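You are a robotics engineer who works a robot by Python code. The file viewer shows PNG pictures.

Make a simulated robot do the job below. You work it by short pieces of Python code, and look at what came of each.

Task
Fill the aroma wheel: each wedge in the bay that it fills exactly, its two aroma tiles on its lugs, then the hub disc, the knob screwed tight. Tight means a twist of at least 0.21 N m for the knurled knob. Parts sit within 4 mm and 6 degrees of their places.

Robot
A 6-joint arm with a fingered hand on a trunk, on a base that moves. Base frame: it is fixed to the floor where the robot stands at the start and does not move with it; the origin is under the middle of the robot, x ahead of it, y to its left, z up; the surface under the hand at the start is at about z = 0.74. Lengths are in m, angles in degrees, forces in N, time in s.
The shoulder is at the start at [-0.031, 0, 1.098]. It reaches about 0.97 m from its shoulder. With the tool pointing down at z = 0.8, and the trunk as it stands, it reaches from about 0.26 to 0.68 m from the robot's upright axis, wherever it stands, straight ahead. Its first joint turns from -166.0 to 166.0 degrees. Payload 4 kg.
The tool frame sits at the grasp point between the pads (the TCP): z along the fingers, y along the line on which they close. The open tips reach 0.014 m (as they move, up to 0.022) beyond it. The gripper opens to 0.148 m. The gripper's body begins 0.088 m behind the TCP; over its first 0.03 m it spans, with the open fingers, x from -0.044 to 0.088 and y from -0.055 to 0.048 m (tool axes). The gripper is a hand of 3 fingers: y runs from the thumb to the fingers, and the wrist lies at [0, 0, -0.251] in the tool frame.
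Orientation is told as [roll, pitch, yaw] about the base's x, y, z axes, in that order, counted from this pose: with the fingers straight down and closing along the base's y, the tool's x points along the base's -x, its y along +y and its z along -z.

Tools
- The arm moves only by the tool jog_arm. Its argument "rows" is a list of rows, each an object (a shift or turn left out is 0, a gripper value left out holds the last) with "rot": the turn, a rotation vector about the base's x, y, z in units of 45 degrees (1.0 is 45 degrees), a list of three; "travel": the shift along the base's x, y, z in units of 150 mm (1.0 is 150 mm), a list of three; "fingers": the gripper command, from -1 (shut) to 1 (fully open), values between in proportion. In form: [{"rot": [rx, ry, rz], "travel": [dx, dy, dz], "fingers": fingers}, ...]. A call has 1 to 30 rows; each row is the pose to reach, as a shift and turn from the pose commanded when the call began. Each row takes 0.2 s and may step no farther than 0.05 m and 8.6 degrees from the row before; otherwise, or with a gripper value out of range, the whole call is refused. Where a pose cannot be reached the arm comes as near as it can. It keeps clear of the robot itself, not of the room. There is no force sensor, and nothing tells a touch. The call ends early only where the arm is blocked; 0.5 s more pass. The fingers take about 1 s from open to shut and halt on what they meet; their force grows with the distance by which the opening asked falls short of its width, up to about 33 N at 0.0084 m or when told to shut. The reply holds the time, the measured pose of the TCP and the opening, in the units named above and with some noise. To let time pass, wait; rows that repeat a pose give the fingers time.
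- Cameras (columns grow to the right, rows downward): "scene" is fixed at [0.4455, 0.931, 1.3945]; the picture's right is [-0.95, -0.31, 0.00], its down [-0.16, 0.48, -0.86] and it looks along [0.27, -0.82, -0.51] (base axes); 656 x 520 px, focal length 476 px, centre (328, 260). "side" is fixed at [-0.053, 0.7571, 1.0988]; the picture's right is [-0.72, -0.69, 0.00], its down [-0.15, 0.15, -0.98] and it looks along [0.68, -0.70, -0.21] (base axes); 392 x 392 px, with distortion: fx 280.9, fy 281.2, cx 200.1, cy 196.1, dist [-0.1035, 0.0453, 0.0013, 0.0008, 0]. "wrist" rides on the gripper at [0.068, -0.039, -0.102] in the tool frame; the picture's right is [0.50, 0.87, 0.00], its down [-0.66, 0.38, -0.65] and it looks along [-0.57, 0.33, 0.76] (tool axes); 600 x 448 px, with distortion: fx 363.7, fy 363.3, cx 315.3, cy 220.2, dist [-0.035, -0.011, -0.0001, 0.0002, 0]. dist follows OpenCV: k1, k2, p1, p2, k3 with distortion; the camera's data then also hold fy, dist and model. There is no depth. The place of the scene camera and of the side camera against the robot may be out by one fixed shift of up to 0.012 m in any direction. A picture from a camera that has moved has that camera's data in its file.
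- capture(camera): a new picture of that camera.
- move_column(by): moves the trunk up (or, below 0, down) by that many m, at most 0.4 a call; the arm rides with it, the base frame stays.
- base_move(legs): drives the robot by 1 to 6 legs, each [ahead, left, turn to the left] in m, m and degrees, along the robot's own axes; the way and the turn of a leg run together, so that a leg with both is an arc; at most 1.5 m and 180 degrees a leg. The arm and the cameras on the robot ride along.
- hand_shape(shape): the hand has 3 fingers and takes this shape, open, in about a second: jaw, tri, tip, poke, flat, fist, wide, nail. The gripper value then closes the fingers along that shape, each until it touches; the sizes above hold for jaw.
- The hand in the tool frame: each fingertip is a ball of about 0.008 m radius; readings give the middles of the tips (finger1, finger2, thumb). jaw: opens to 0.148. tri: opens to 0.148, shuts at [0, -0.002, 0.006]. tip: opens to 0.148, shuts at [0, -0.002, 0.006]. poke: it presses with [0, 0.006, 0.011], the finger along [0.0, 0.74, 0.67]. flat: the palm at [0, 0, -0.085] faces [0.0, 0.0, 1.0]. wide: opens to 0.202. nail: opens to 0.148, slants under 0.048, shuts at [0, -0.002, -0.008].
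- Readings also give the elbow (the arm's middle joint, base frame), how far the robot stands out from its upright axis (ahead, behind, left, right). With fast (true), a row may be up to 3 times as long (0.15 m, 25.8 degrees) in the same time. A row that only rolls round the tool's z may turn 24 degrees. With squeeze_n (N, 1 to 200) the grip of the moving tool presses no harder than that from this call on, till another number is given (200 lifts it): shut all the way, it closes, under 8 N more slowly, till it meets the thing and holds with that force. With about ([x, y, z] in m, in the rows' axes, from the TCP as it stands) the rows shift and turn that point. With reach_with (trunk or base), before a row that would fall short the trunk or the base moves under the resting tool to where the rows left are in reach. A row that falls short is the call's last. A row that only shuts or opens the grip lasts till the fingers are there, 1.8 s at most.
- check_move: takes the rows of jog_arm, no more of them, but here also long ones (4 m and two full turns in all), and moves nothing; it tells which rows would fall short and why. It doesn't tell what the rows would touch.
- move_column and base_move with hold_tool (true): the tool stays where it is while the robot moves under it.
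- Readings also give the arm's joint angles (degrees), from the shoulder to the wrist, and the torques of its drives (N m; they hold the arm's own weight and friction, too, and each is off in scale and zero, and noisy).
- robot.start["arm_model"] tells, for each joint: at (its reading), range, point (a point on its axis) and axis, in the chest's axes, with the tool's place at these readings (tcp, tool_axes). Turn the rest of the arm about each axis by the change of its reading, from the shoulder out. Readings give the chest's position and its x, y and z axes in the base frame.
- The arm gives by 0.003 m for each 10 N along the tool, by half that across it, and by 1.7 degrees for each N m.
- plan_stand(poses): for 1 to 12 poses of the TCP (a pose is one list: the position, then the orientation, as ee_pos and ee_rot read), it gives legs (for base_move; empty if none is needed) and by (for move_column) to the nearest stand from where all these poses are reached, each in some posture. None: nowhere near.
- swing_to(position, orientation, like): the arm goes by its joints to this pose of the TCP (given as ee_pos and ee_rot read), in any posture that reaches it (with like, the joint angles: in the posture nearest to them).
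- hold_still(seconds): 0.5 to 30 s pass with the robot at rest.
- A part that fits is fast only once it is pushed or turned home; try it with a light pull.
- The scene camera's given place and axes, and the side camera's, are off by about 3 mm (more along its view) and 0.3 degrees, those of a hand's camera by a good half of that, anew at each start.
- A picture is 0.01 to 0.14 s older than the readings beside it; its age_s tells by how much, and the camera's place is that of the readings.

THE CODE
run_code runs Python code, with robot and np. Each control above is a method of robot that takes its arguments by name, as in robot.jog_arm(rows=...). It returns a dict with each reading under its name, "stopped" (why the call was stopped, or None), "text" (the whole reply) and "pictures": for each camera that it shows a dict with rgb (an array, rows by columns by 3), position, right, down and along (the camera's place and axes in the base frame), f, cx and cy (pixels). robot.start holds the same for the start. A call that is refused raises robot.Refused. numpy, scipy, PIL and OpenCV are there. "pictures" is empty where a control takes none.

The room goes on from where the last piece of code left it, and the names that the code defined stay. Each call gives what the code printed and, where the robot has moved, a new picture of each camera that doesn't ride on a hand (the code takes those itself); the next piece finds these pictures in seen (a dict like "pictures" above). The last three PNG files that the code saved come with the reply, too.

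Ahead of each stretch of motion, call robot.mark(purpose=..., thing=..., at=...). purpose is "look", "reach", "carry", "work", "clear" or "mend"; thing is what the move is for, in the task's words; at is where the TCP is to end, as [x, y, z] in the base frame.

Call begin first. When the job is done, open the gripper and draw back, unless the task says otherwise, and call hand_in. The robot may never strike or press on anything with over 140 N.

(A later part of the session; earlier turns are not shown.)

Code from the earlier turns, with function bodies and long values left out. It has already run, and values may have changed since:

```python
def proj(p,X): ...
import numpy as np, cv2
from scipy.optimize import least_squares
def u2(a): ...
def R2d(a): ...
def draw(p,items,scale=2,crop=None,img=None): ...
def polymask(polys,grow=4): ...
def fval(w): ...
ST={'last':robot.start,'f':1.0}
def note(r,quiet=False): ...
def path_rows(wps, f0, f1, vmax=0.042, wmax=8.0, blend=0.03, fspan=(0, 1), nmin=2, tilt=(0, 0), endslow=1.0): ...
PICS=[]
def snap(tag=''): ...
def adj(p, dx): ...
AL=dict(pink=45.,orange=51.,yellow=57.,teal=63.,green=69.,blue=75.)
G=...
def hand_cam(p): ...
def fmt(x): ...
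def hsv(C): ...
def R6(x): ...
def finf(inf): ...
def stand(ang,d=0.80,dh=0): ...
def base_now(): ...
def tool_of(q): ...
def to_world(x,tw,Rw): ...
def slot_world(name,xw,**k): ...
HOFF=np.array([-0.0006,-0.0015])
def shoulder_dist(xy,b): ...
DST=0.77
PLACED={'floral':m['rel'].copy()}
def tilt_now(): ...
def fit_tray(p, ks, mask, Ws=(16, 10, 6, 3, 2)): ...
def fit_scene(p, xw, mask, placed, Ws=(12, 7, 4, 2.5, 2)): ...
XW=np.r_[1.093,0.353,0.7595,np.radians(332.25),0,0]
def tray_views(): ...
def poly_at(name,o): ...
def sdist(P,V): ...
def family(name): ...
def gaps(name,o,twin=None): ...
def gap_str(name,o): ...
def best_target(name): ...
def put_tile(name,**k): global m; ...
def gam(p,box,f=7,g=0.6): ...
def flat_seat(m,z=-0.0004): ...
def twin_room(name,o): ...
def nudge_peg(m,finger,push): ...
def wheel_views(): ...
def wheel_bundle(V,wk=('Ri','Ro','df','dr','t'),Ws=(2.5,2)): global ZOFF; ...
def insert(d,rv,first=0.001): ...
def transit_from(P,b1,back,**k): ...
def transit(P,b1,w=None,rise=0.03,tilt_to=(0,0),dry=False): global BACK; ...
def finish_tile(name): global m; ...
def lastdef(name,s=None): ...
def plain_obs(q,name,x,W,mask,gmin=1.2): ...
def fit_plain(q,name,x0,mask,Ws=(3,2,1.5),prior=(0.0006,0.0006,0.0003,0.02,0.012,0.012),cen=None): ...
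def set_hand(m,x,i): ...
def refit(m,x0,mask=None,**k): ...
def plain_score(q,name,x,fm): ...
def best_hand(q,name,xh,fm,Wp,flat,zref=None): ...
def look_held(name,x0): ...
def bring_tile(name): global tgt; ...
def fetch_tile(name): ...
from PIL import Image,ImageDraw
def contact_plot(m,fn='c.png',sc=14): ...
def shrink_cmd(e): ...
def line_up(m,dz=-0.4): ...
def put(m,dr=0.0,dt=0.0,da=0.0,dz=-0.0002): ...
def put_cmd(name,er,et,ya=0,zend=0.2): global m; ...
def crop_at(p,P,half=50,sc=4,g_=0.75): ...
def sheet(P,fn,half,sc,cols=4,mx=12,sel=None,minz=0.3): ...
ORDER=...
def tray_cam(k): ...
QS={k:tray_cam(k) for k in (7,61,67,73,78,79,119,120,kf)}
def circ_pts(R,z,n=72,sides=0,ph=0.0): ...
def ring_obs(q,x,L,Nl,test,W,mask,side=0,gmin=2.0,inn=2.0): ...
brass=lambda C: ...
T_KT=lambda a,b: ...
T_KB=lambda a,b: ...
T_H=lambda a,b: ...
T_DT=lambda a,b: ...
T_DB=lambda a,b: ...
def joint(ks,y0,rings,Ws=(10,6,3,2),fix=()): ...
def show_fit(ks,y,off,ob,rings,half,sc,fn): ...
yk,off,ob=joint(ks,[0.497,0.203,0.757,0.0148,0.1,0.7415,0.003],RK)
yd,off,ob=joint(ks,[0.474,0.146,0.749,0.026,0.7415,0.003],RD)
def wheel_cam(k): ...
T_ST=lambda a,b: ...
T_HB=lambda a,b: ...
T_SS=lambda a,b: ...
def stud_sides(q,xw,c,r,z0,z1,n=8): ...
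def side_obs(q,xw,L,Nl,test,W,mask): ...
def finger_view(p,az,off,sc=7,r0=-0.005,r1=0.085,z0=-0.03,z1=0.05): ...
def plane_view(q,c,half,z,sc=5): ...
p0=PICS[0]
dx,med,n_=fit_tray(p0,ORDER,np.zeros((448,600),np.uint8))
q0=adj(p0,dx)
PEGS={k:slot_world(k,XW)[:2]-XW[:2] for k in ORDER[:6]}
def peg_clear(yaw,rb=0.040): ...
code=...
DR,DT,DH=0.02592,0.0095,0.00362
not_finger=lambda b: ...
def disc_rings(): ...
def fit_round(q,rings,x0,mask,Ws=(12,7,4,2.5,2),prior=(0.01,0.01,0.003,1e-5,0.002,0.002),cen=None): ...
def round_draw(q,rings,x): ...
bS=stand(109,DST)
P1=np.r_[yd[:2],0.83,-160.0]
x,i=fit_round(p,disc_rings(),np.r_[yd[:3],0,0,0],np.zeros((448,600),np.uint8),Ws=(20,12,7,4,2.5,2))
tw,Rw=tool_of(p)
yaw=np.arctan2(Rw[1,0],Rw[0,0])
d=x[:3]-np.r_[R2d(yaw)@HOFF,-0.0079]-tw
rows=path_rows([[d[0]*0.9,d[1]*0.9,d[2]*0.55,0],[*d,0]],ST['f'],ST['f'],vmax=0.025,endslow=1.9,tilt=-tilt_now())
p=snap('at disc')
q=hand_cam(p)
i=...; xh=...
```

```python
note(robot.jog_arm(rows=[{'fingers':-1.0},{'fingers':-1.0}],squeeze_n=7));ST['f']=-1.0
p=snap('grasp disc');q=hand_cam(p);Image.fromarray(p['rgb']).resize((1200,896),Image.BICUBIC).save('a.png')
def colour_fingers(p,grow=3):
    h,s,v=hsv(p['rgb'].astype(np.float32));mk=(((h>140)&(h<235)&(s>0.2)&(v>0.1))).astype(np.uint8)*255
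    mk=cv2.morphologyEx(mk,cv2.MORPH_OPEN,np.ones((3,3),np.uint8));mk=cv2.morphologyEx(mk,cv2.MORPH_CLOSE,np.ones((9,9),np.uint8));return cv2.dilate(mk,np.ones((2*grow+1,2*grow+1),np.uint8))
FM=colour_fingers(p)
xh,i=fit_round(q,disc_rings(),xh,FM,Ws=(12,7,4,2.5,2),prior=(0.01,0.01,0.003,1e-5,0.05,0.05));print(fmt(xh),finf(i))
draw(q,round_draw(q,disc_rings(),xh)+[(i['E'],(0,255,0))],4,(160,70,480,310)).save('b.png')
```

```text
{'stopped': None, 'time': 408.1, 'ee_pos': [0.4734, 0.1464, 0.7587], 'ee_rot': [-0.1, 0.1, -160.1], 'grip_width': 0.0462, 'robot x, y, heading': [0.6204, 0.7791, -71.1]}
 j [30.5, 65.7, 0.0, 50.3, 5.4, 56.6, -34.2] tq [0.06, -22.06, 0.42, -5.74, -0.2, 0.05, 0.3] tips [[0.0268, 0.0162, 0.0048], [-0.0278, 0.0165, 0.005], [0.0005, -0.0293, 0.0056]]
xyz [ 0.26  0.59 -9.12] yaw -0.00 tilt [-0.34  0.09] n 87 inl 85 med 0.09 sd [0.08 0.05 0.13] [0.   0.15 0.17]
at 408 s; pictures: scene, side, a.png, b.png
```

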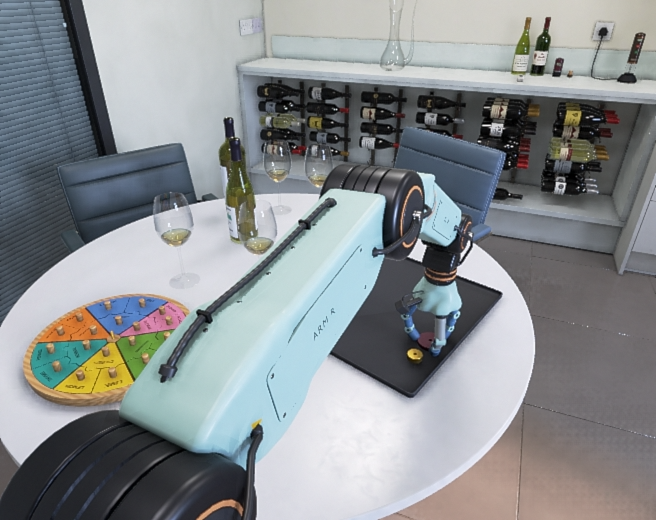

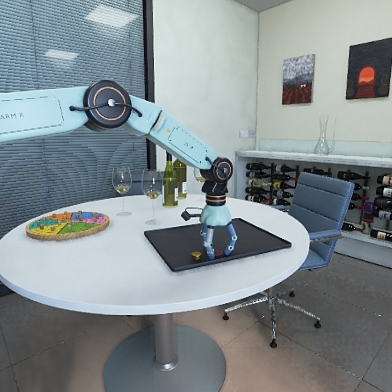

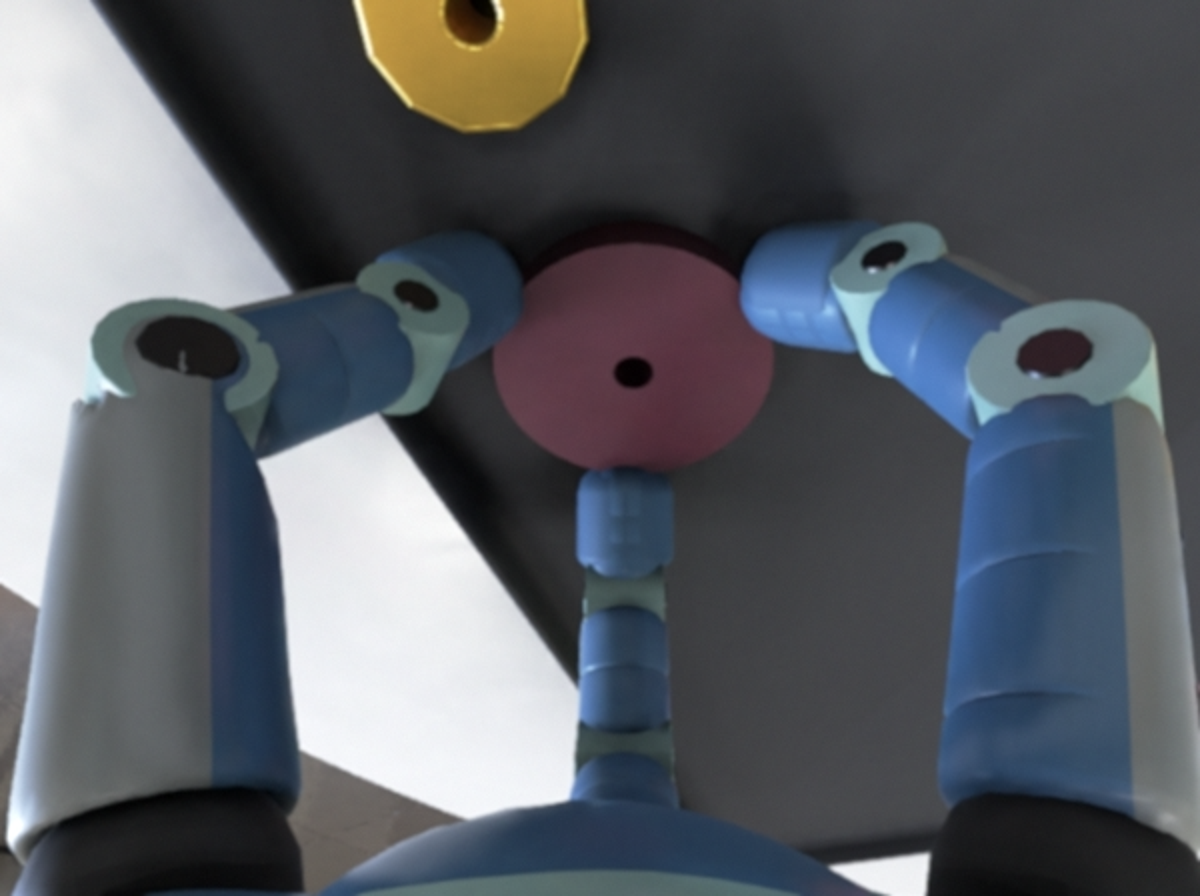

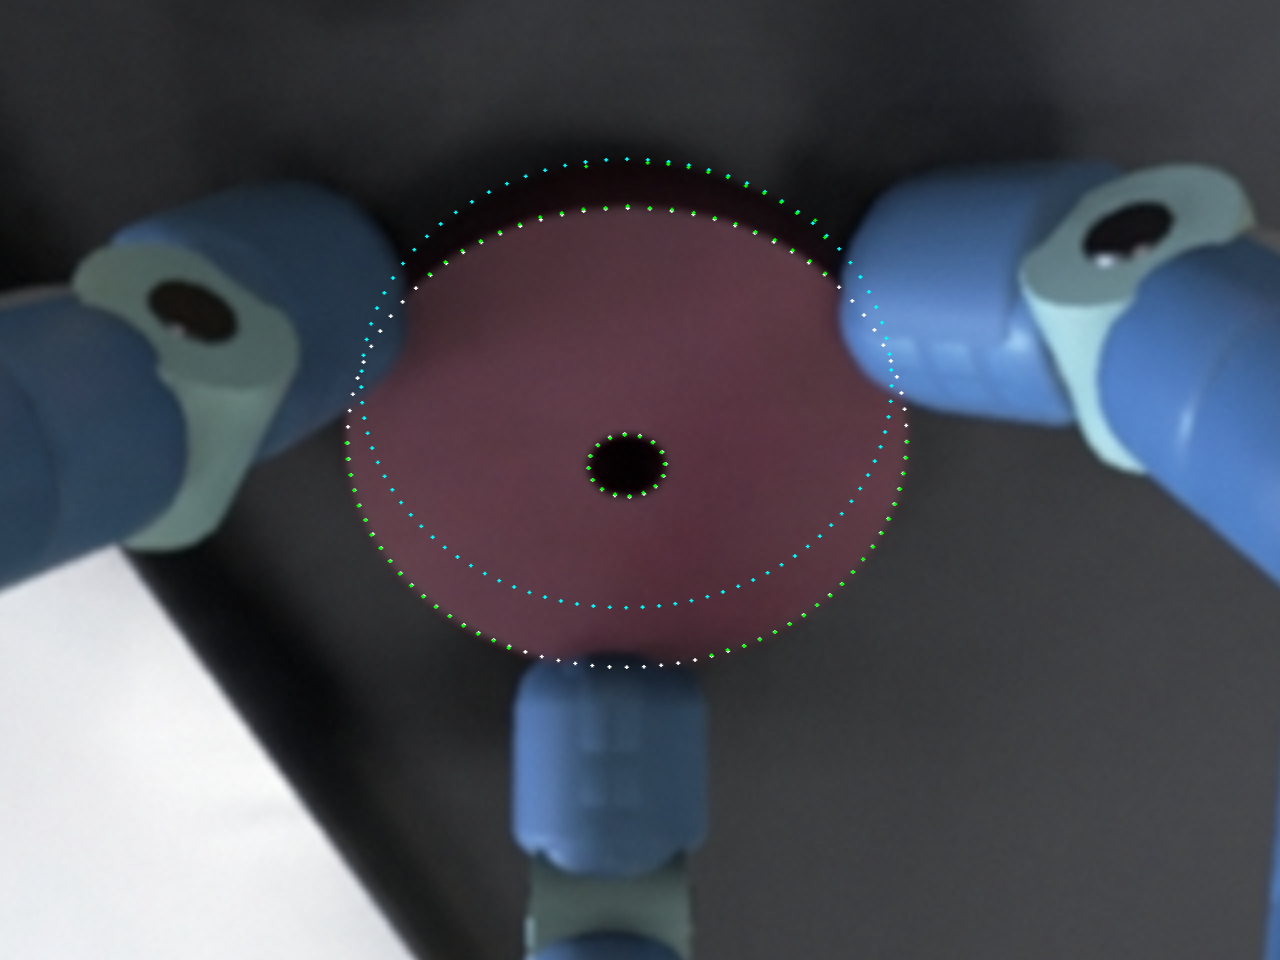

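```python
robot.mark(purpose='carry',thing='hub disc',at=[float(XW[0]),float(XW[1]),0.779])
note(robot.jog_arm(rows=[{'travel':[0,0,z/0.15],'fingers':-1.0} for z in (0.004,0.012,0.022,0.030)]))
p=snap('lift disc');q=hand_cam(p);Image.fromarray(p['rgb']).resize((1200,896),Image.BICUBIC).save('a.png');FM=colour_fingers(p)
xh,i=fit_round(q,disc_rings(),xh,FM,Ws=(12,7,4,2.5,2),prior=(0.01,0.01,0.003,1e-5,0.05,0.05));print(fmt(xh),finf(i))
draw(q,round_draw(q,disc_rings(),xh)+[(i['E'],(0,255,0))],4,(160,70,480,310)).save('b.png')
```

```text
{'stopped': None, 'time': 409.2, 'ee_pos': [0.4736, 0.1484, 0.7872], 'ee_rot': [-0.1, 0.1, -160.1], 'grip_width': 0.0465, 'robot x, y, heading': [0.6204, 0.7791, -71.1]}
 j [30.7, 62.5, 0.0, 51.9, 5.3, 58.2, -34.2] tq [0.35, -23.09, 0.28, -6.01, -0.12, 0.04, 0.28] tips [[0.0268, 0.0162, 0.0048], [-0.0278, 0.0165, 0.005], [0.0005, -0.0293, 0.0056]]
xyz [ 0.4   0.56 -8.79] yaw 0.00 tilt [-0.01 -0.2 ] n 93 inl 92 med 0.10 sd [0.08 0.05 0.13] [0.   0.17 0.18]
at 409 s; pictures: scene, side, a.png, b.png
```

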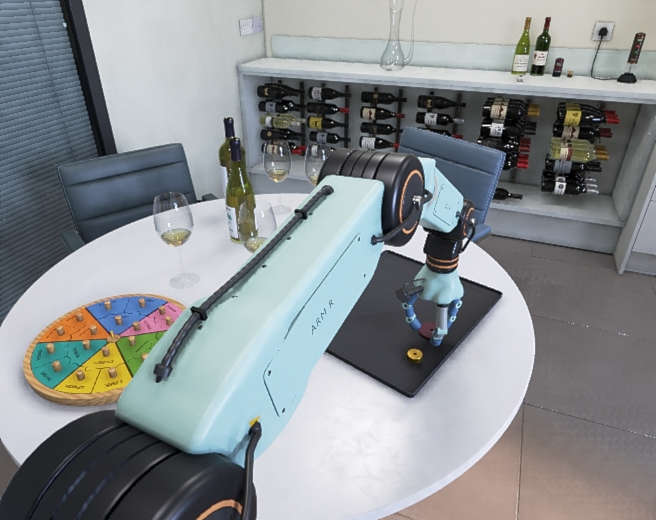

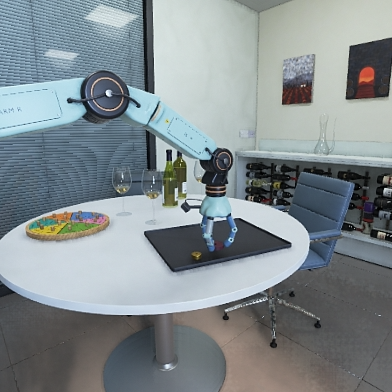

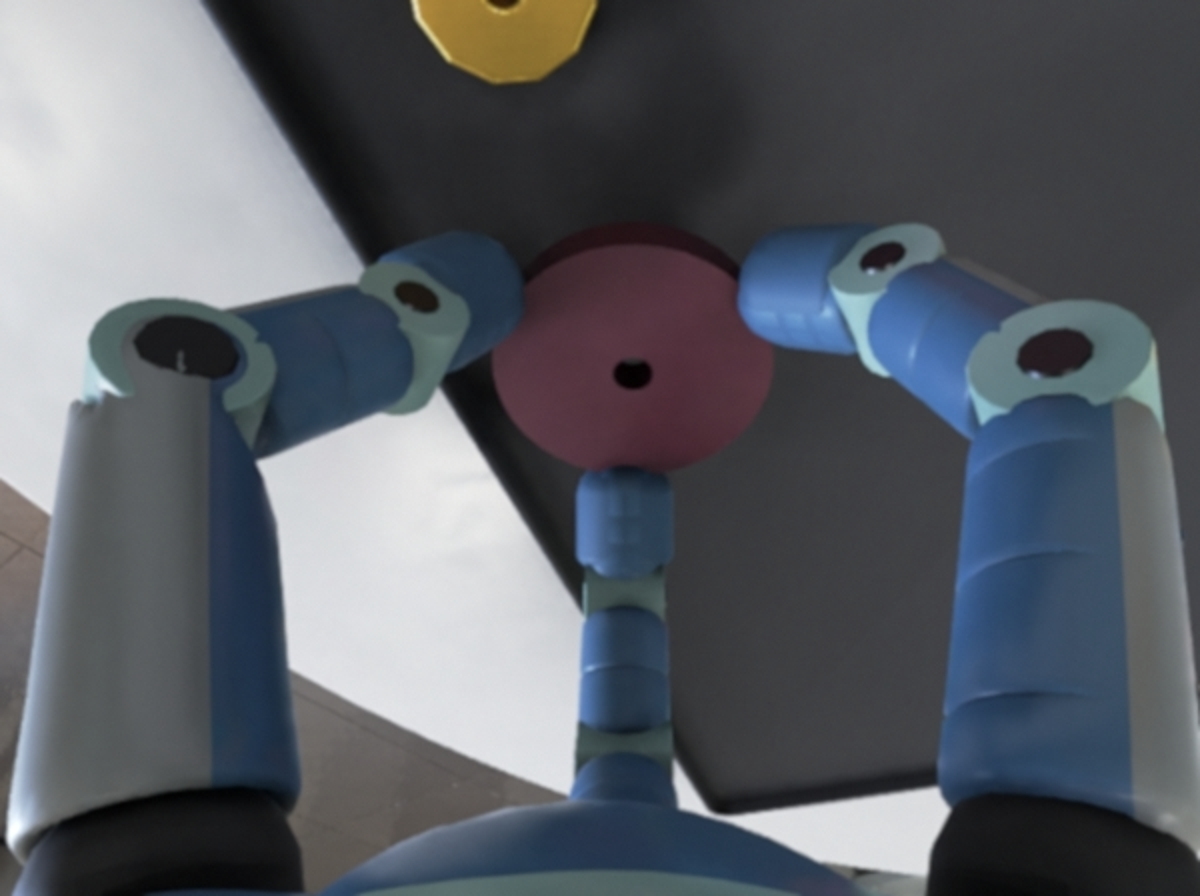

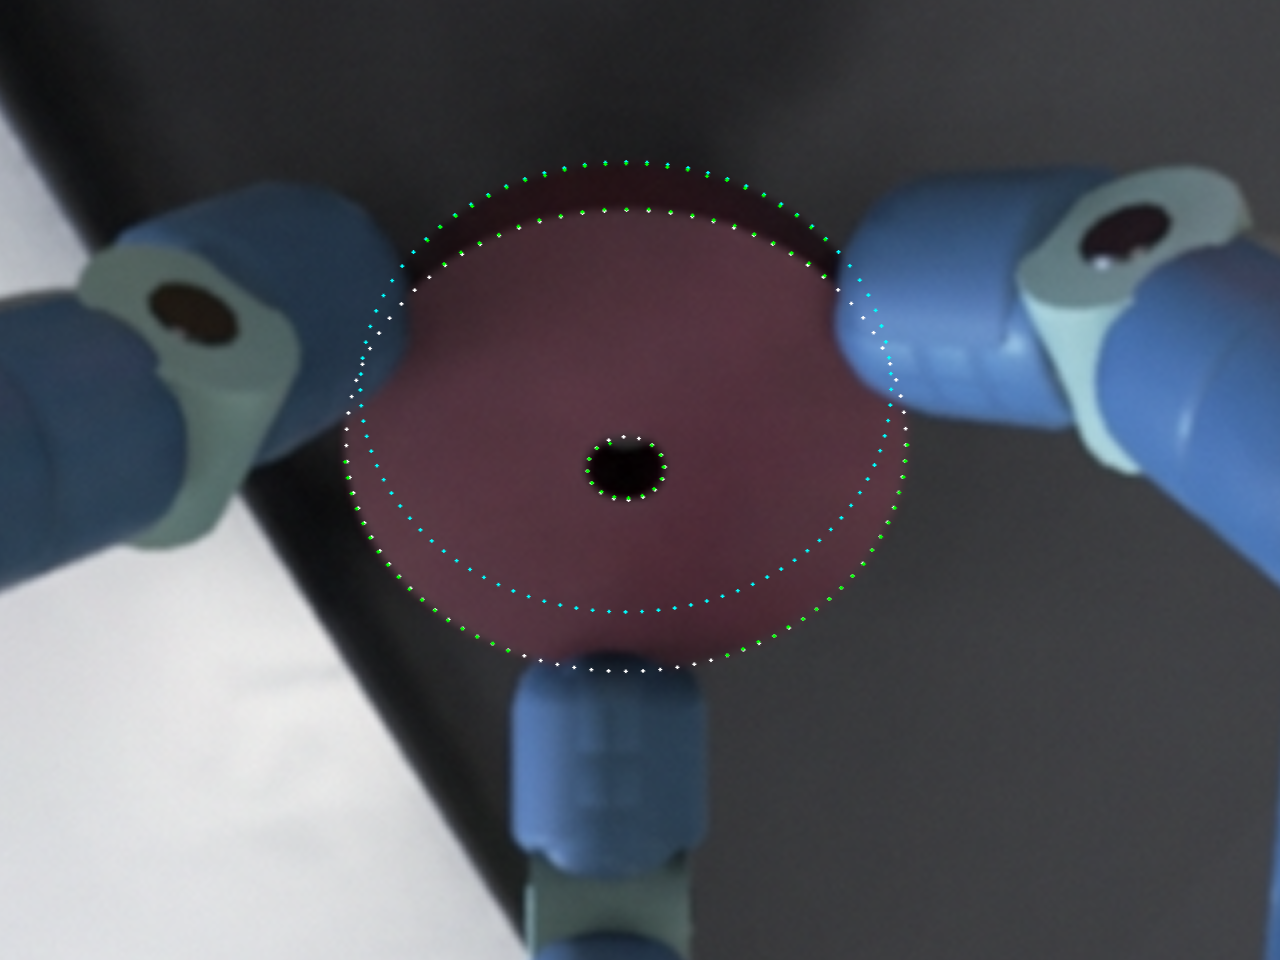

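```python
s=lastdef('transit',open('mot.py').read()).replace("'squeeze_n':12","'squeeze_n':SQ")
exec(s);open('mot.py','a').write('\n'+s);SQ=8
FM=cv2.bitwise_or(colour_fingers(PICS[-1],4),polymask([[(150,448),(230,405),(310,393),(400,407),(465,448)],[(0,448),(0,400),(35,195),(40,150),(140,145),(150,420),(155,448)],[(465,448),(468,300),(480,150),(585,150),(600,300),(600,448)]],3))
def round_mask(q,rings,x,base,grow=4):
    A=np.vstack([proj(q,r[0]@R6(x).T+x[:3]) for r in rings[:2]]);mk=np.zeros((448,600),np.uint8);cv2.fillConvexPoly(mk,cv2.convexHull(np.round(A).astype(np.int32)),255)
    return cv2.bitwise_or(base,cv2.dilate(mk,np.ones((2*grow+1,2*grow+1),np.uint8)))
def meas_round(tag,rings,xh,xw,fm,zb,p=None,Ww=(7,4,2.5,2),Wp=(7,4,2.5,2),extra=None,tiltp=0.03):
    # zb: the part's underside below its top; rel: underside's centre from the hub top's centre, in base axes
    p=snap(tag) if p is None else p;q=hand_cam(p)
    xh,ih=fit_round(q,rings,xh,fm,Ws=Wp,prior=(0.004,0.004,0.002,1e-5 if len(rings[0][0])==90 else 0.2,tiltp,tiltp));mk=round_mask(q,rings,xh,fm)
    if extra is not None: mk=extra(p,xw,mk)
    xw,iw=fit_scene(p,xw,mk,list(PLACED),Ws=Ww);tw,Rw=tool_of(p);xp=to_world(xh,tw,Rw);Rz=R6(np.r_[0,0,0,-xw[3],0,0])
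    A=R6(xw)@Rz;hub=xw[:3]+R6(xw)@[0,0,0.0008];e=A.T@(xp[:3]+R6(xp)@[0,0,-zb]-hub);ax=A.T@R6(xp)[:,2];tl=np.degrees(np.cross([0,0,1.],ax)[:2]);hx=A.T@Rw[:,2];th=np.degrees(np.cross([0,0,1.],hx)[:2])
    print(tag,'| hand',fmt(xh),finf(ih));print('  wheel',fmt(xw),finf(iw),'nw',iw['nw']);print('  others',{k:[round(float(a),1) for a in v] for k,v in iw['now'].items()});print('  OVER HUB',np.round(e*1000,2),'tilt',np.round(tl,2),'hand tilt',np.round(th,2),'hand axis',np.round(A.T@(tw-hub)*1000,2))
    im=draw(p,iw['it']+[(iw['E'],(0,255,0))]+round_draw(q,rings,xh)+[(ih['E'],(0,255,0))],2)
    return dict(p=p,xh=xh,xw=xw,e=e,tl=tl,th=th,ih=ih,iw=iw,im=im,hand=A.T@(tw-hub))
yaw=-123.5;P=np.r_[XW[:2]-R2d(np.radians(yaw))@xh[:2],0.828,yaw]
transit(P,base_now(),rise=0.02)
md=meas_round('hover disc wheel',disc_rings(),xh,XW,FM,DT,Ww=(14,8,4,2.5,2));md['im'].save('a.png')
```

```text
transit d [0.619 0.205 0.041] turn 37 j7 -14 bow 0.00 glass 0.093 arc [1 1]
{'stopped': None, 'time': 413.2, 'ee_pos': [1.0933, 0.354, 0.8275], 'ee_rot': [0.2, -0.1, -123.3], 'grip_width': 0.0467, 'robot x, y, heading': [0.6204, 0.7791, -71.1]}
 j [-27.7, 55.4, 0.0, 59.4, -4.9, 57.2, -7.7] tq [-3.12, -22.95, 0.5, -6.28, -0.02, 0.01, 0.23] tips [[0.0268, 0.0162, 0.0048], [-0.0278, 0.0165, 0.005], [-0.0004, -0.0296, 0.0054]]
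hover disc wheel | hand xyz [ 0.51  0.81 -8.83] yaw -0.00 tilt [-0.74 -0.26] n 56 inl 54 med 0.17 sd [0.16 0.14 0.37] [0.   0.38 0.28]
  wheel xyz [1093.38  351.24  759.32] yaw 332.21 tilt [-0.1  -0.39] n 614 inl 601 med 0.08 sd [0.1  0.09 0.1 ] [0.05 0.04 0.05] nw 34
  others {'floral': [-1.1, 0.2, -0.3, 16.0], 'stone': [-0.7, -0.2, -0.0, 38.0], 'citrus': [-0.2, 0.2, -0.2, 45.0], 'herbal': [-0.3, 0.0, 0.5, 53.0], 'orchard': [-0.1, 0.0, 0.0, 42.0], 'mineral': [-0.3, 0.0, 0.1, 18.0], 'pear': [0.4, -0.1, 0.6, 55.0], 'fennel': [-0.1, -0.5, 0.1, 13.0], 'peach': [-0.6, -0.2, -0.0, 23.0], 'jasmine': [0.5, 0.0, -0.0, 59.0], 'quince': [0.7, 0.3, 0.0, 23.0], 'acacia': [-1.7, -0.4, 0.9, 45.0], 'apricot': [1.0, 0.1, 0.2, 42.0], 'chalk': [1.1, 0.5, 0.4, 55.0], 'flint': [1.2, 0.4, 0.1, 53.0]}
  OVER HUB [ 0.82  0.04 49.89] tilt [0.09 0.97] hand tilt [-0.09  0.21] hand axis [ 0.61  0.91 68.22]
at 413 s; pictures: scene, side, a.png
```

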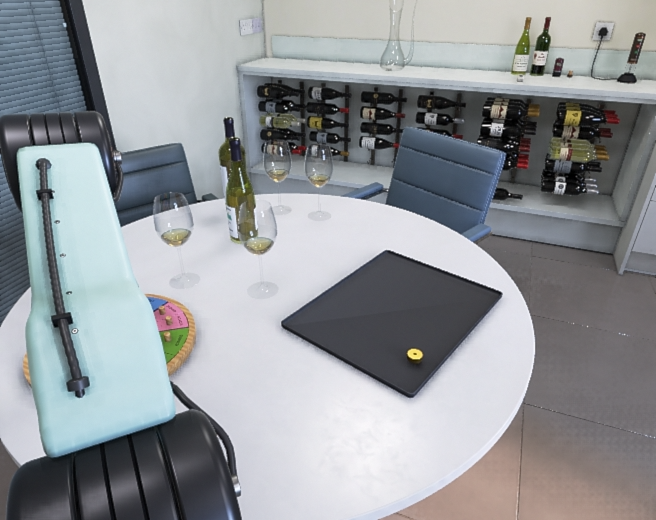

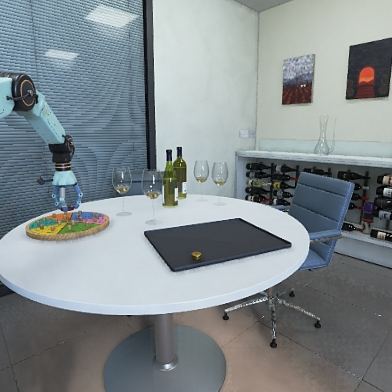

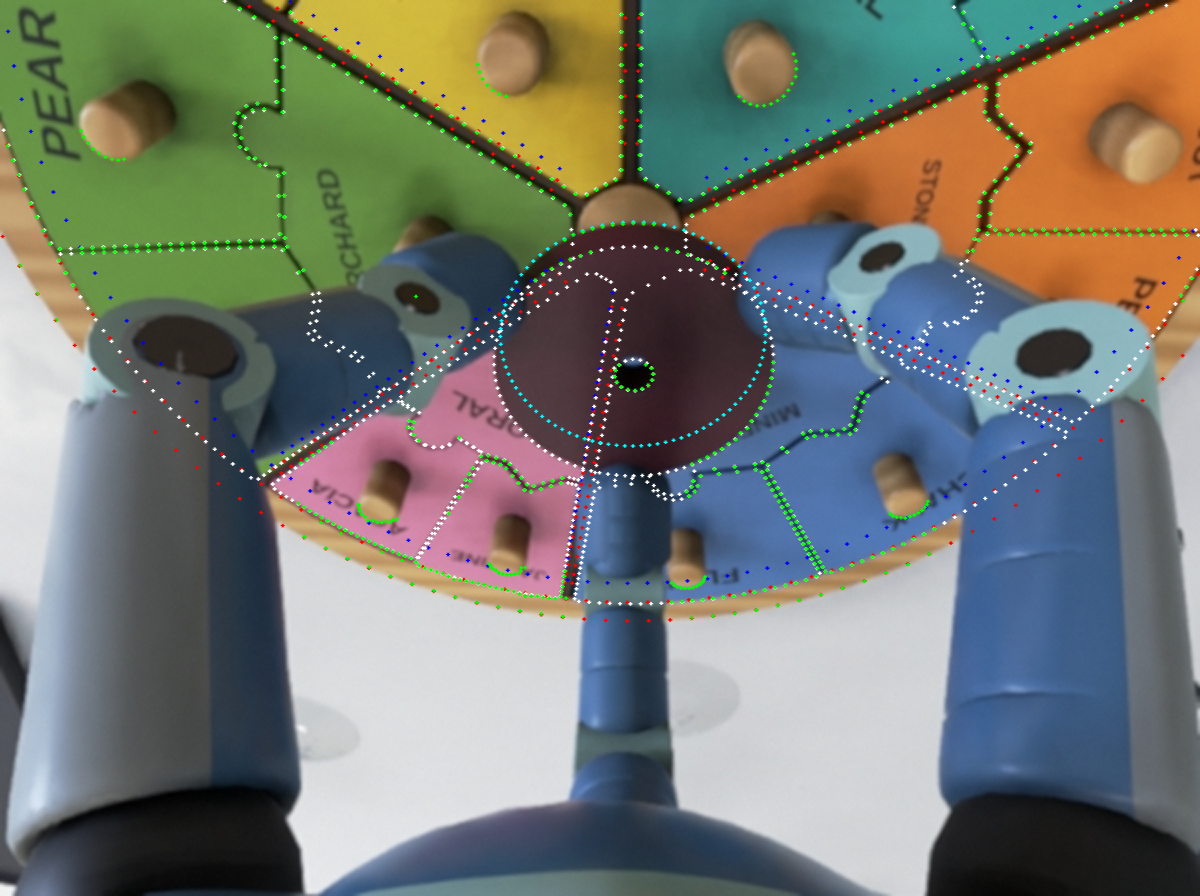

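```python
def move_rows(d,prof,rv=(0,0,0),f=None):
    return [{'travel':[d[0]*a/0.15,d[1]*a/0.15,d[2]*b/0.15],'rot':[float(v)*a/45 for v in rv],'fingers':ST['f'] if f is None else f} for a,b in prof]
e=md['e'];d=np.r_[-e[:2]*0.7,0.0212-e[2]]
note(robot.jog_arm(rows=move_rows(d,((0.4,0.2),(0.85,0.58),(1,0.86),(1,0.98),(1,1)))))
md=meas_round('near disc',disc_rings(),(md['xh']+xh)/2,md['xw'],FM,DT,tiltp=0.01);md['im'].save('a.png')
```

```text
{'stopped': None, 'time': 414.3, 'ee_pos': [1.0921, 0.3519, 0.7991], 'ee_rot': [0.1, 0.0, -123.3], 'grip_width': 0.0466, 'robot x, y, heading': [0.6204, 0.7791, -71.1]}
 j [-27.4, 57.9, 0.0, 59.1, -5.0, 54.9, -7.8] tq [-3.92, -23.4, 0.19, -5.94, -0.15, -0.01, 0.32] tips [[0.0268, 0.0162, 0.0048], [-0.0278, 0.0165, 0.005], [-0.0001, -0.029, 0.0059]]
near disc | hand xyz [ 0.46  0.68 -8.85] yaw -0.00 tilt [-0.53  0.16] n 69 inl 63 med 0.14 sd [0.11 0.08 0.18] [0.   0.18 0.21]
  wheel xyz [1093.71  352.16  759.53] yaw 332.21 tilt [ 0.15 -0.1 ] n 587 inl 577 med 0.09 sd [0.08 0.08 0.07] [0.04 0.03 0.04] nw 26
  others {'floral': [-0.9, 0.2, -0.2, 42.0], 'stone': [-0.6, -0.2, -0.0, 29.0], 'citrus': [-0.2, 0.0, -0.2, 34.0], 'herbal': [-0.2, -0.2, 0.5, 45.0], 'orchard': [-0.0, -0.1, -0.1, 45.0], 'mineral': [-0.2, -0.1, 0.3, 40.0], 'pear': [0.2, -0.2, 0.9, 33.0], 'fennel': [-0.1, -0.5, 0.1, 13.0], 'peach': [-0.7, -0.1, -0.0, 13.0], 'jasmine': [0.7, 0.0, -0.0, 69.0], 'quince': [0.6, 0.5, -0.1, 20.0], 'acacia': [-1.3, -0.3, 0.9, 50.0], 'apricot': [1.1, 0.1, 0.2, 33.0], 'chalk': [1.2, 0.5, 0.2, 44.0], 'flint': [1.3, 0.5, 0.1, 51.0]}
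  OVER HUB [-0.31 -1.24 21.91] tilt [0.05 0.22] hand tilt [-0.37 -0.14] hand axis [-0.6  -0.43 40.25]
at 414 s; pictures: scene, side, a.png
```

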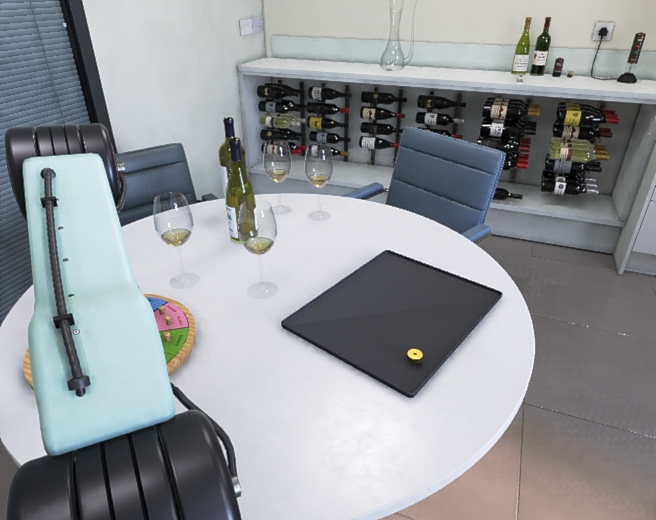

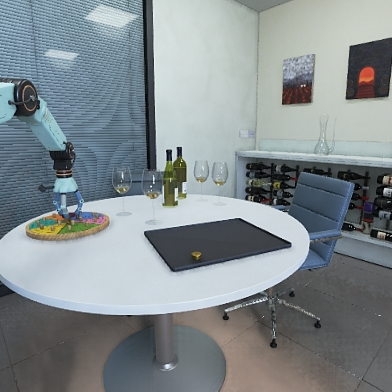

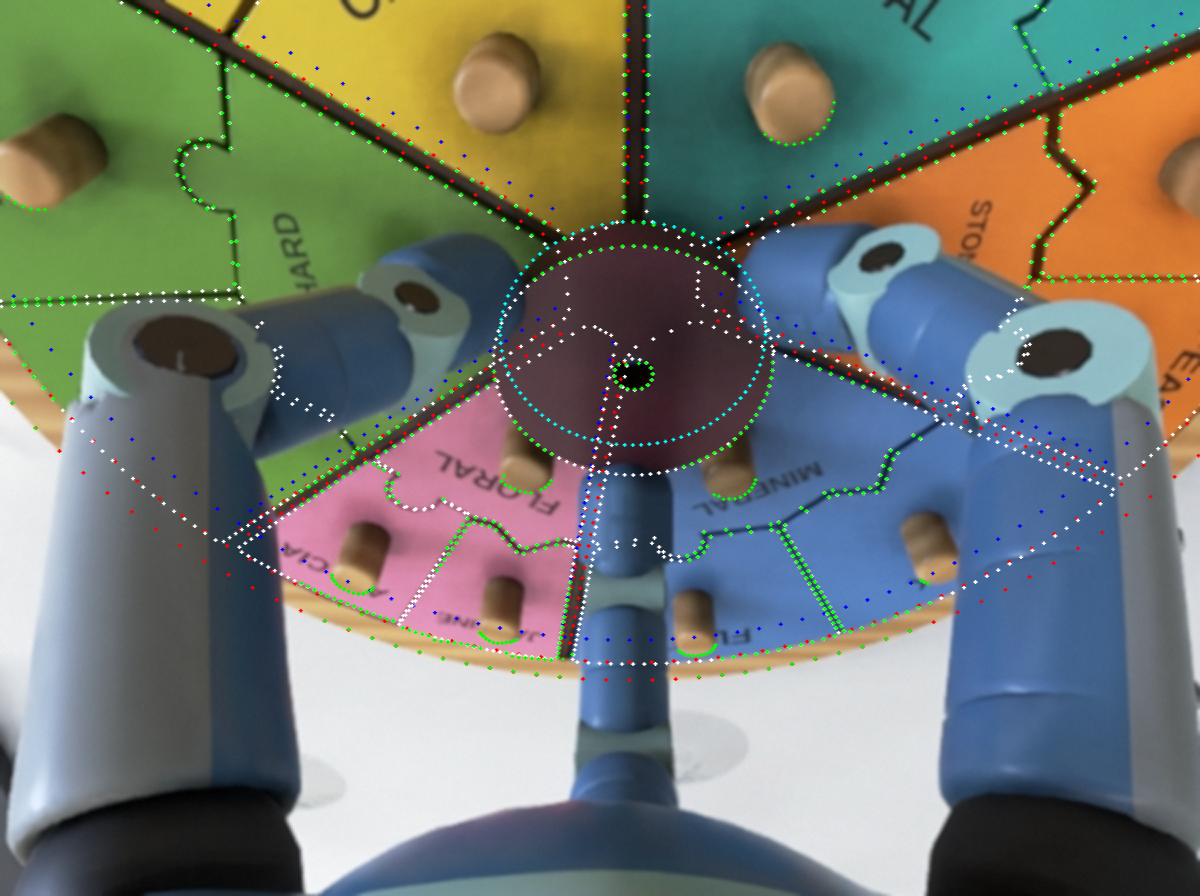

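```python
e=md['e'];d=np.r_[shrink_cmd(-e[:2]*1000)/1000,0.0146-e[2]];print(d);xh_prev=md['xh'].copy()
note(robot.jog_arm(rows=move_rows(d,((0.7,0.05),(1,0.14),(1,0.3),(1,0.55),(1,0.8),(1,1)))))
md=meas_round('on stud disc',disc_rings(),md['xh'],md['xw'],FM,DT,tiltp=0.03);md['im'].save('a.png')
```

```text
[ 0.00020472  0.00082762 -0.00731062]
{'stopped': None, 'time': 415.8, 'ee_pos': [1.0912, 0.3514, 0.7929], 'ee_rot': [0.2, 0.0, -123.3], 'grip_width': 0.0465, 'robot x, y, heading': [0.6204, 0.7791, -71.1]}
 j [-27.3, 58.6, 0.0, 59.0, -5.0, 54.3, -7.8] tq [-3.26, -23.09, 0.19, -5.34, -0.11, -0.12, 0.32] tips [[0.0268, 0.0162, 0.0048], [-0.0278, 0.0165, 0.005], [-0.0001, -0.029, 0.0059]]
on stud disc | hand xyz [ 0.48  0.66 -8.92] yaw -0.00 tilt [-0.38  0.31] n 70 inl 69 med 0.11 sd [0.1  0.07 0.17] [0.   0.18 0.21]
  wheel xyz [1091.47  353.69  758.7 ] yaw 332.24 tilt [ 0.15 -0.04] n 576 inl 562 med 0.10 sd [0.08 0.08 0.07] [0.04 0.03 0.03] nw 25
  others {'floral': [-0.9, 0.2, -0.2, 43.0], 'stone': [-0.6, -0.3, -0.0, 34.0], 'citrus': [-0.3, 0.0, -0.2, 33.0], 'herbal': [-0.1, -0.2, 0.4, 43.0], 'orchard': [-0.1, -0.1, 0.0, 48.0], 'mineral': [-0.1, -0.1, 0.3, 44.0], 'pear': [0.2, -0.2, 0.9, 29.0], 'fennel': [-0.1, -0.5, 0.1, 12.0], 'jasmine': [0.9, -0.0, 0.1, 72.0], 'quince': [0.6, 0.6, -0.1, 19.0], 'acacia': [-1.2, -0.3, 0.7, 47.0], 'apricot': [1.1, 0.1, 0.1, 31.0], 'chalk': [1.2, 0.5, 0.2, 42.0], 'flint': [1.2, 0.4, 0.1, 54.0]}
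  OVER HUB [ 0.   -1.13 15.21] tilt [0.07 0.02] hand tilt [-0.4  -0.13] hand axis [-0.3  -0.32 33.62]
at 416 s; pictures: scene, side, a.png
```

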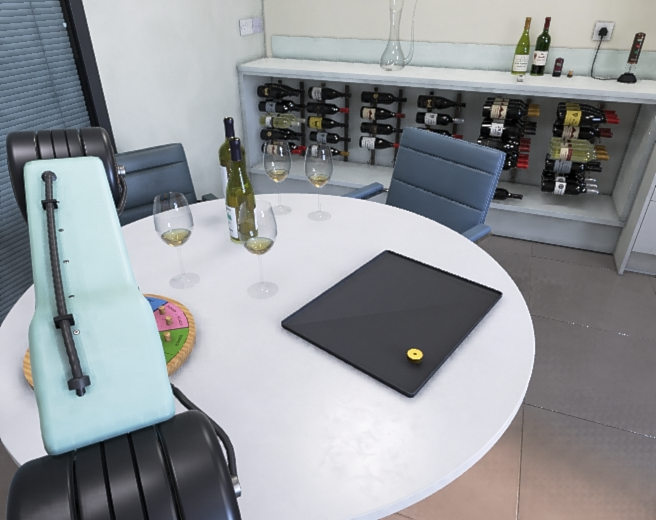

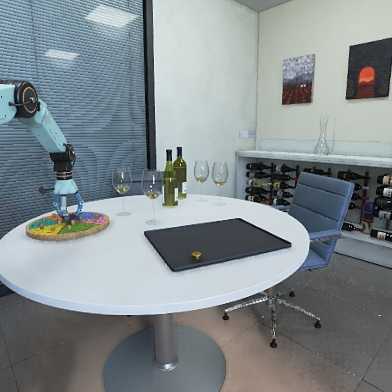

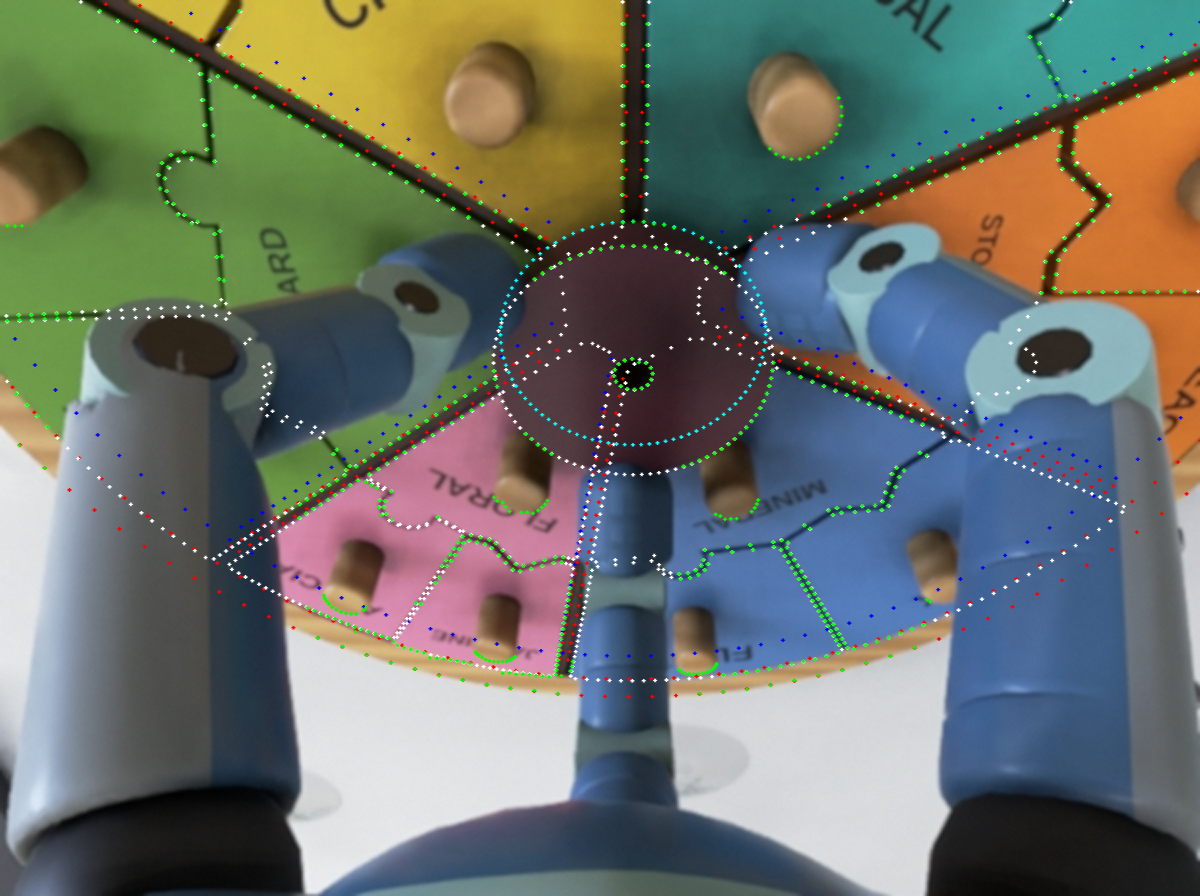

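```python
e=md['e'];d=np.r_[0,0.0004,0.0010-e[2]]
note(robot.jog_arm(rows=move_rows(d,((0.7,0.15),(1,0.42),(1,0.7),(1,0.9),(1,1)))))
md=meas_round('down disc',disc_rings(),md['xh'],md['xw'],FM,DT,tiltp=0.03);md['im'].save('a.png')
draw(hand_cam(md['p']),[],8,(250,120,390,260)).save('b.png')
```

```text
{'stopped': None, 'time': 417.1, 'ee_pos': [1.0929, 0.3525, 0.7773], 'ee_rot': [0.2, 0.0, -123.3], 'grip_width': 0.0467, 'robot x, y, heading': [0.6204, 0.7792, -71.1]}
 j [-27.2, 60.1, 0.0, 58.5, -5.0, 53.3, -7.8] tq [-3.37, -23.38, 0.06, -5.85, -0.21, -0.03, 0.3] tips [[0.0268, 0.0162, 0.0048], [-0.0278, 0.0165, 0.005], [-0.0001, -0.029, 0.0059]]
down disc | hand xyz [ 0.46  0.59 -8.84] yaw -0.00 tilt [-0.22  0.42] n 50 inl 47 med 0.12 sd [0.1  0.07 0.16] [0.   0.18 0.27]
  wheel xyz [1091.87  352.39  757.45] yaw 332.25 tilt [ 0.24 -0.11] n 525 inl 514 med 0.09 sd [0.07 0.07 0.05] [0.04 0.02 0.03] nw 24
  others {'floral': [-0.9, 0.2, -0.2, 47.0], 'stone': [-0.6, -0.3, 0.0, 33.0], 'citrus': [-0.3, 0.0, -0.1, 28.0], 'herbal': [-0.2, -0.2, 0.4, 39.0], 'orchard': [-0.1, -0.1, 0.0, 46.0], 'mineral': [-0.1, -0.1, 0.4, 44.0], 'pear': [0.1, -0.1, 1.0, 25.0], 'fennel': [-0.1, -0.5, 0.1, 10.0], 'jasmine': [1.0, 0.0, 0.1, 67.0], 'quince': [0.5, 0.6, -0.1, 14.0], 'lime': [1.0, 0.2, 0.1, 9.0], 'acacia': [-1.1, -0.3, 0.3, 39.0], 'apricot': [1.0, -0.0, 0.0, 16.0], 'chalk': [1.2, 0.5, 0.2, 38.0], 'flint': [1.1, 0.5, 0.1, 46.0]}
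  OVER HUB [-0.23 -1.04  0.64] tilt [ 0.07 -0.15] hand tilt [-0.4 -0.1] hand axis [-0.51 -0.28 18.97]
at 417 s; pictures: scene, side, a.png, b.png
```

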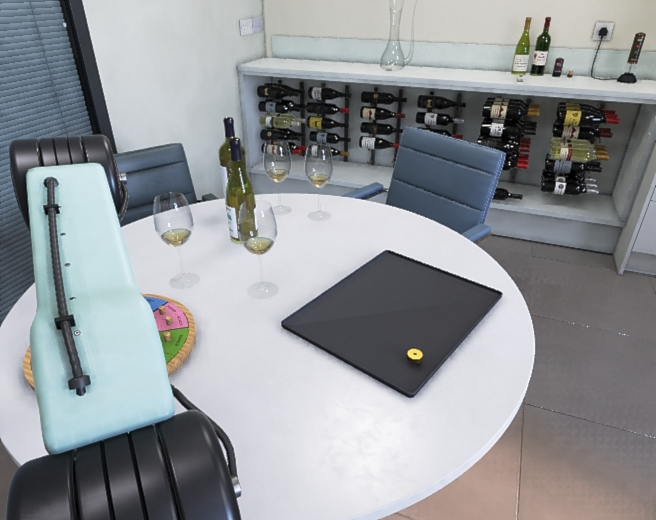

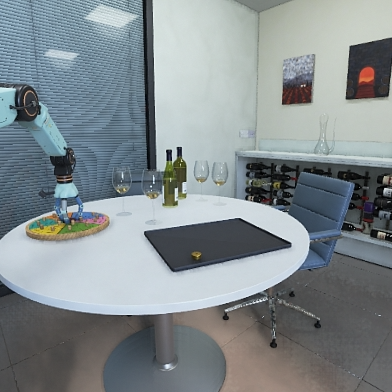

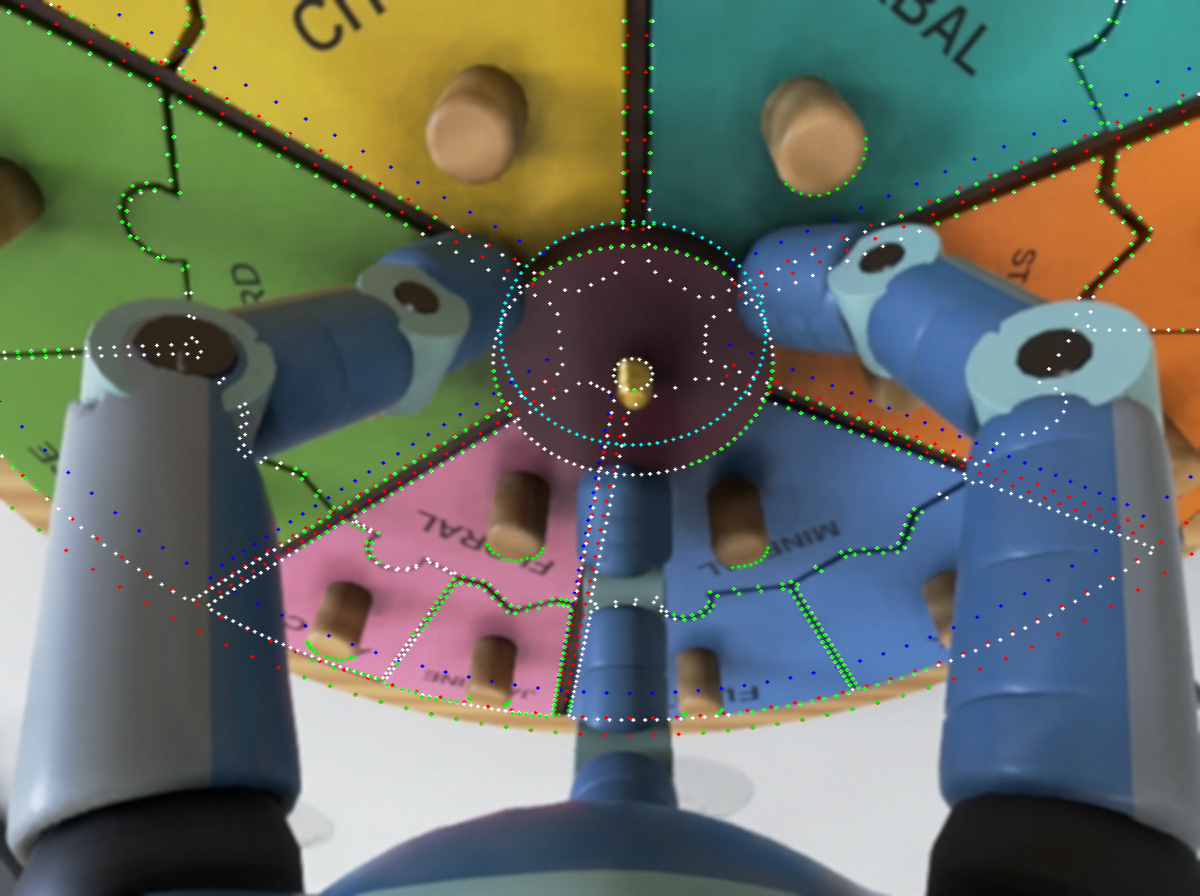

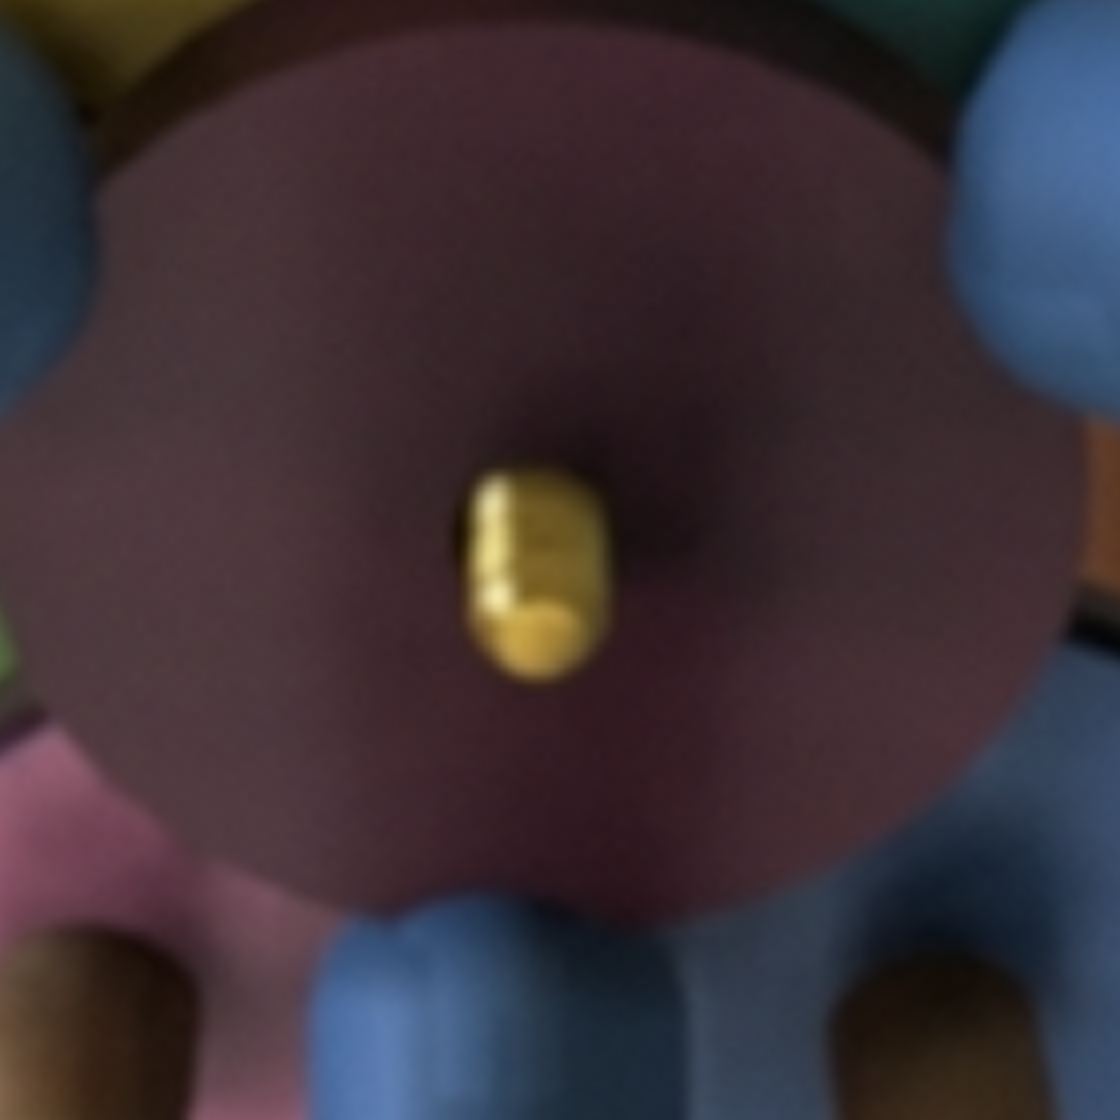

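```python
def tip_px(p,xw,P0=(0,0,0.01987)):
    L,Nl=circ_pts(0.00191,0,16);x0=np.r_[xw[:3]+R6(xw)@np.array(P0),0,0,0];return proj(p,L+x0[:3]),x0
uv,_=tip_px(md['p'],md['xw']);draw(md['p'],[(uv,(255,0,0))]+[(proj(hand_cam(md['p']),disc_rings()[2][0]@R6(md['xh']).T+md['xh'][:3]),(0,255,255))],16,(290,165,345,220)).save('b.png')
tw,Rw=tool_of(md['p']);robot.mark(purpose='clear',thing='hub disc',at=[float(tw[0]),float(tw[1]),float(tw[2])+0.01])
f1=fval(0.061);note(robot.jog_arm(rows=[{'fingers':f1},{'travel':[0,0,0.003/0.15],'fingers':f1},{'travel':[0,0,0.007/0.15],'fingers':f1}]));ST['f']=f1
FM2=cv2.bitwise_or(FM,colour_fingers([p_ for p_ in PICS if p_['tag']=='at disc'][0],4));FM2=cv2.bitwise_or(FM2,polymask([[(0,448),(0,140),(110,140),(150,448)],[(465,448),(500,140),(600,140),(600,448)]],3))
xh=md['xh'].copy();xh[2]-=0.007
md=meas_round('released disc',disc_rings(),xh,md['xw'],FM2,DT,Wp=(12,7,4,2.5,2),tiltp=0.02);md['im'].save('a.png')
```

```text
{'stopped': None, 'time': 418.8, 'ee_pos': [1.0914, 0.3531, 0.7851], 'ee_rot': [0.2, 0.0, -123.3], 'grip_width': 0.0626, 'robot x, y, heading': [0.6204, 0.7792, -71.1]}
 j [-27.3, 59.3, 0.0, 59.0, -5.0, 53.6, -7.7] tq [-3.31, -22.65, 0.37, -5.92, 0.01, 0.08, 0.28] tips [[0.0328, 0.0191, 0.0048], [-0.0336, 0.019, 0.0062], [0.0009, -0.0376, 0.0064]]
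released disc | hand xyz [  1.78   0.73 -15.95] yaw -0.00 tilt [-0.33  0.28] n 49 inl 48 med 0.06 sd [0.11 0.07 0.19] [0.   0.19 0.26]
  wheel xyz [1091.61  352.25  759.21] yaw 332.25 tilt [ 0.17 -0.05] n 506 inl 493 med 0.08 sd [0.07 0.08 0.06] [0.04 0.03 0.03] nw 23
  others {'floral': [-0.9, 0.2, -0.2, 46.0], 'stone': [-0.6, -0.3, 0.0, 31.0], 'citrus': [-0.3, -0.0, -0.1, 23.0], 'herbal': [-0.1, -0.2, 0.3, 37.0], 'orchard': [-0.2, -0.1, 0.0, 43.0], 'mineral': [-0.1, -0.1, 0.4, 47.0], 'pear': [0.1, -0.2, 0.9, 21.0], 'fennel': [-0.1, -0.5, 0.1, 12.0], 'jasmine': [0.9, 0.1, 0.1, 66.0], 'quince': [0.6, 0.7, -0.0, 9.0], 'lime': [1.0, 0.2, 0.1, 9.0], 'acacia': [-1.1, -0.4, 0.3, 39.0], 'apricot': [1.0, -0.1, 0.0, 15.0], 'chalk': [1.1, 0.5, 0.3, 39.0], 'flint': [1.1, 0.5, 0.1, 46.0]}
  OVER HUB [-0.31 -0.98 -0.46] tilt [-0.04  0.03] hand tilt [-0.45 -0.1 ] hand axis [ 0.04  1.04 24.97]
at 419 s; pictures: scene, side, b.png, a.png
```

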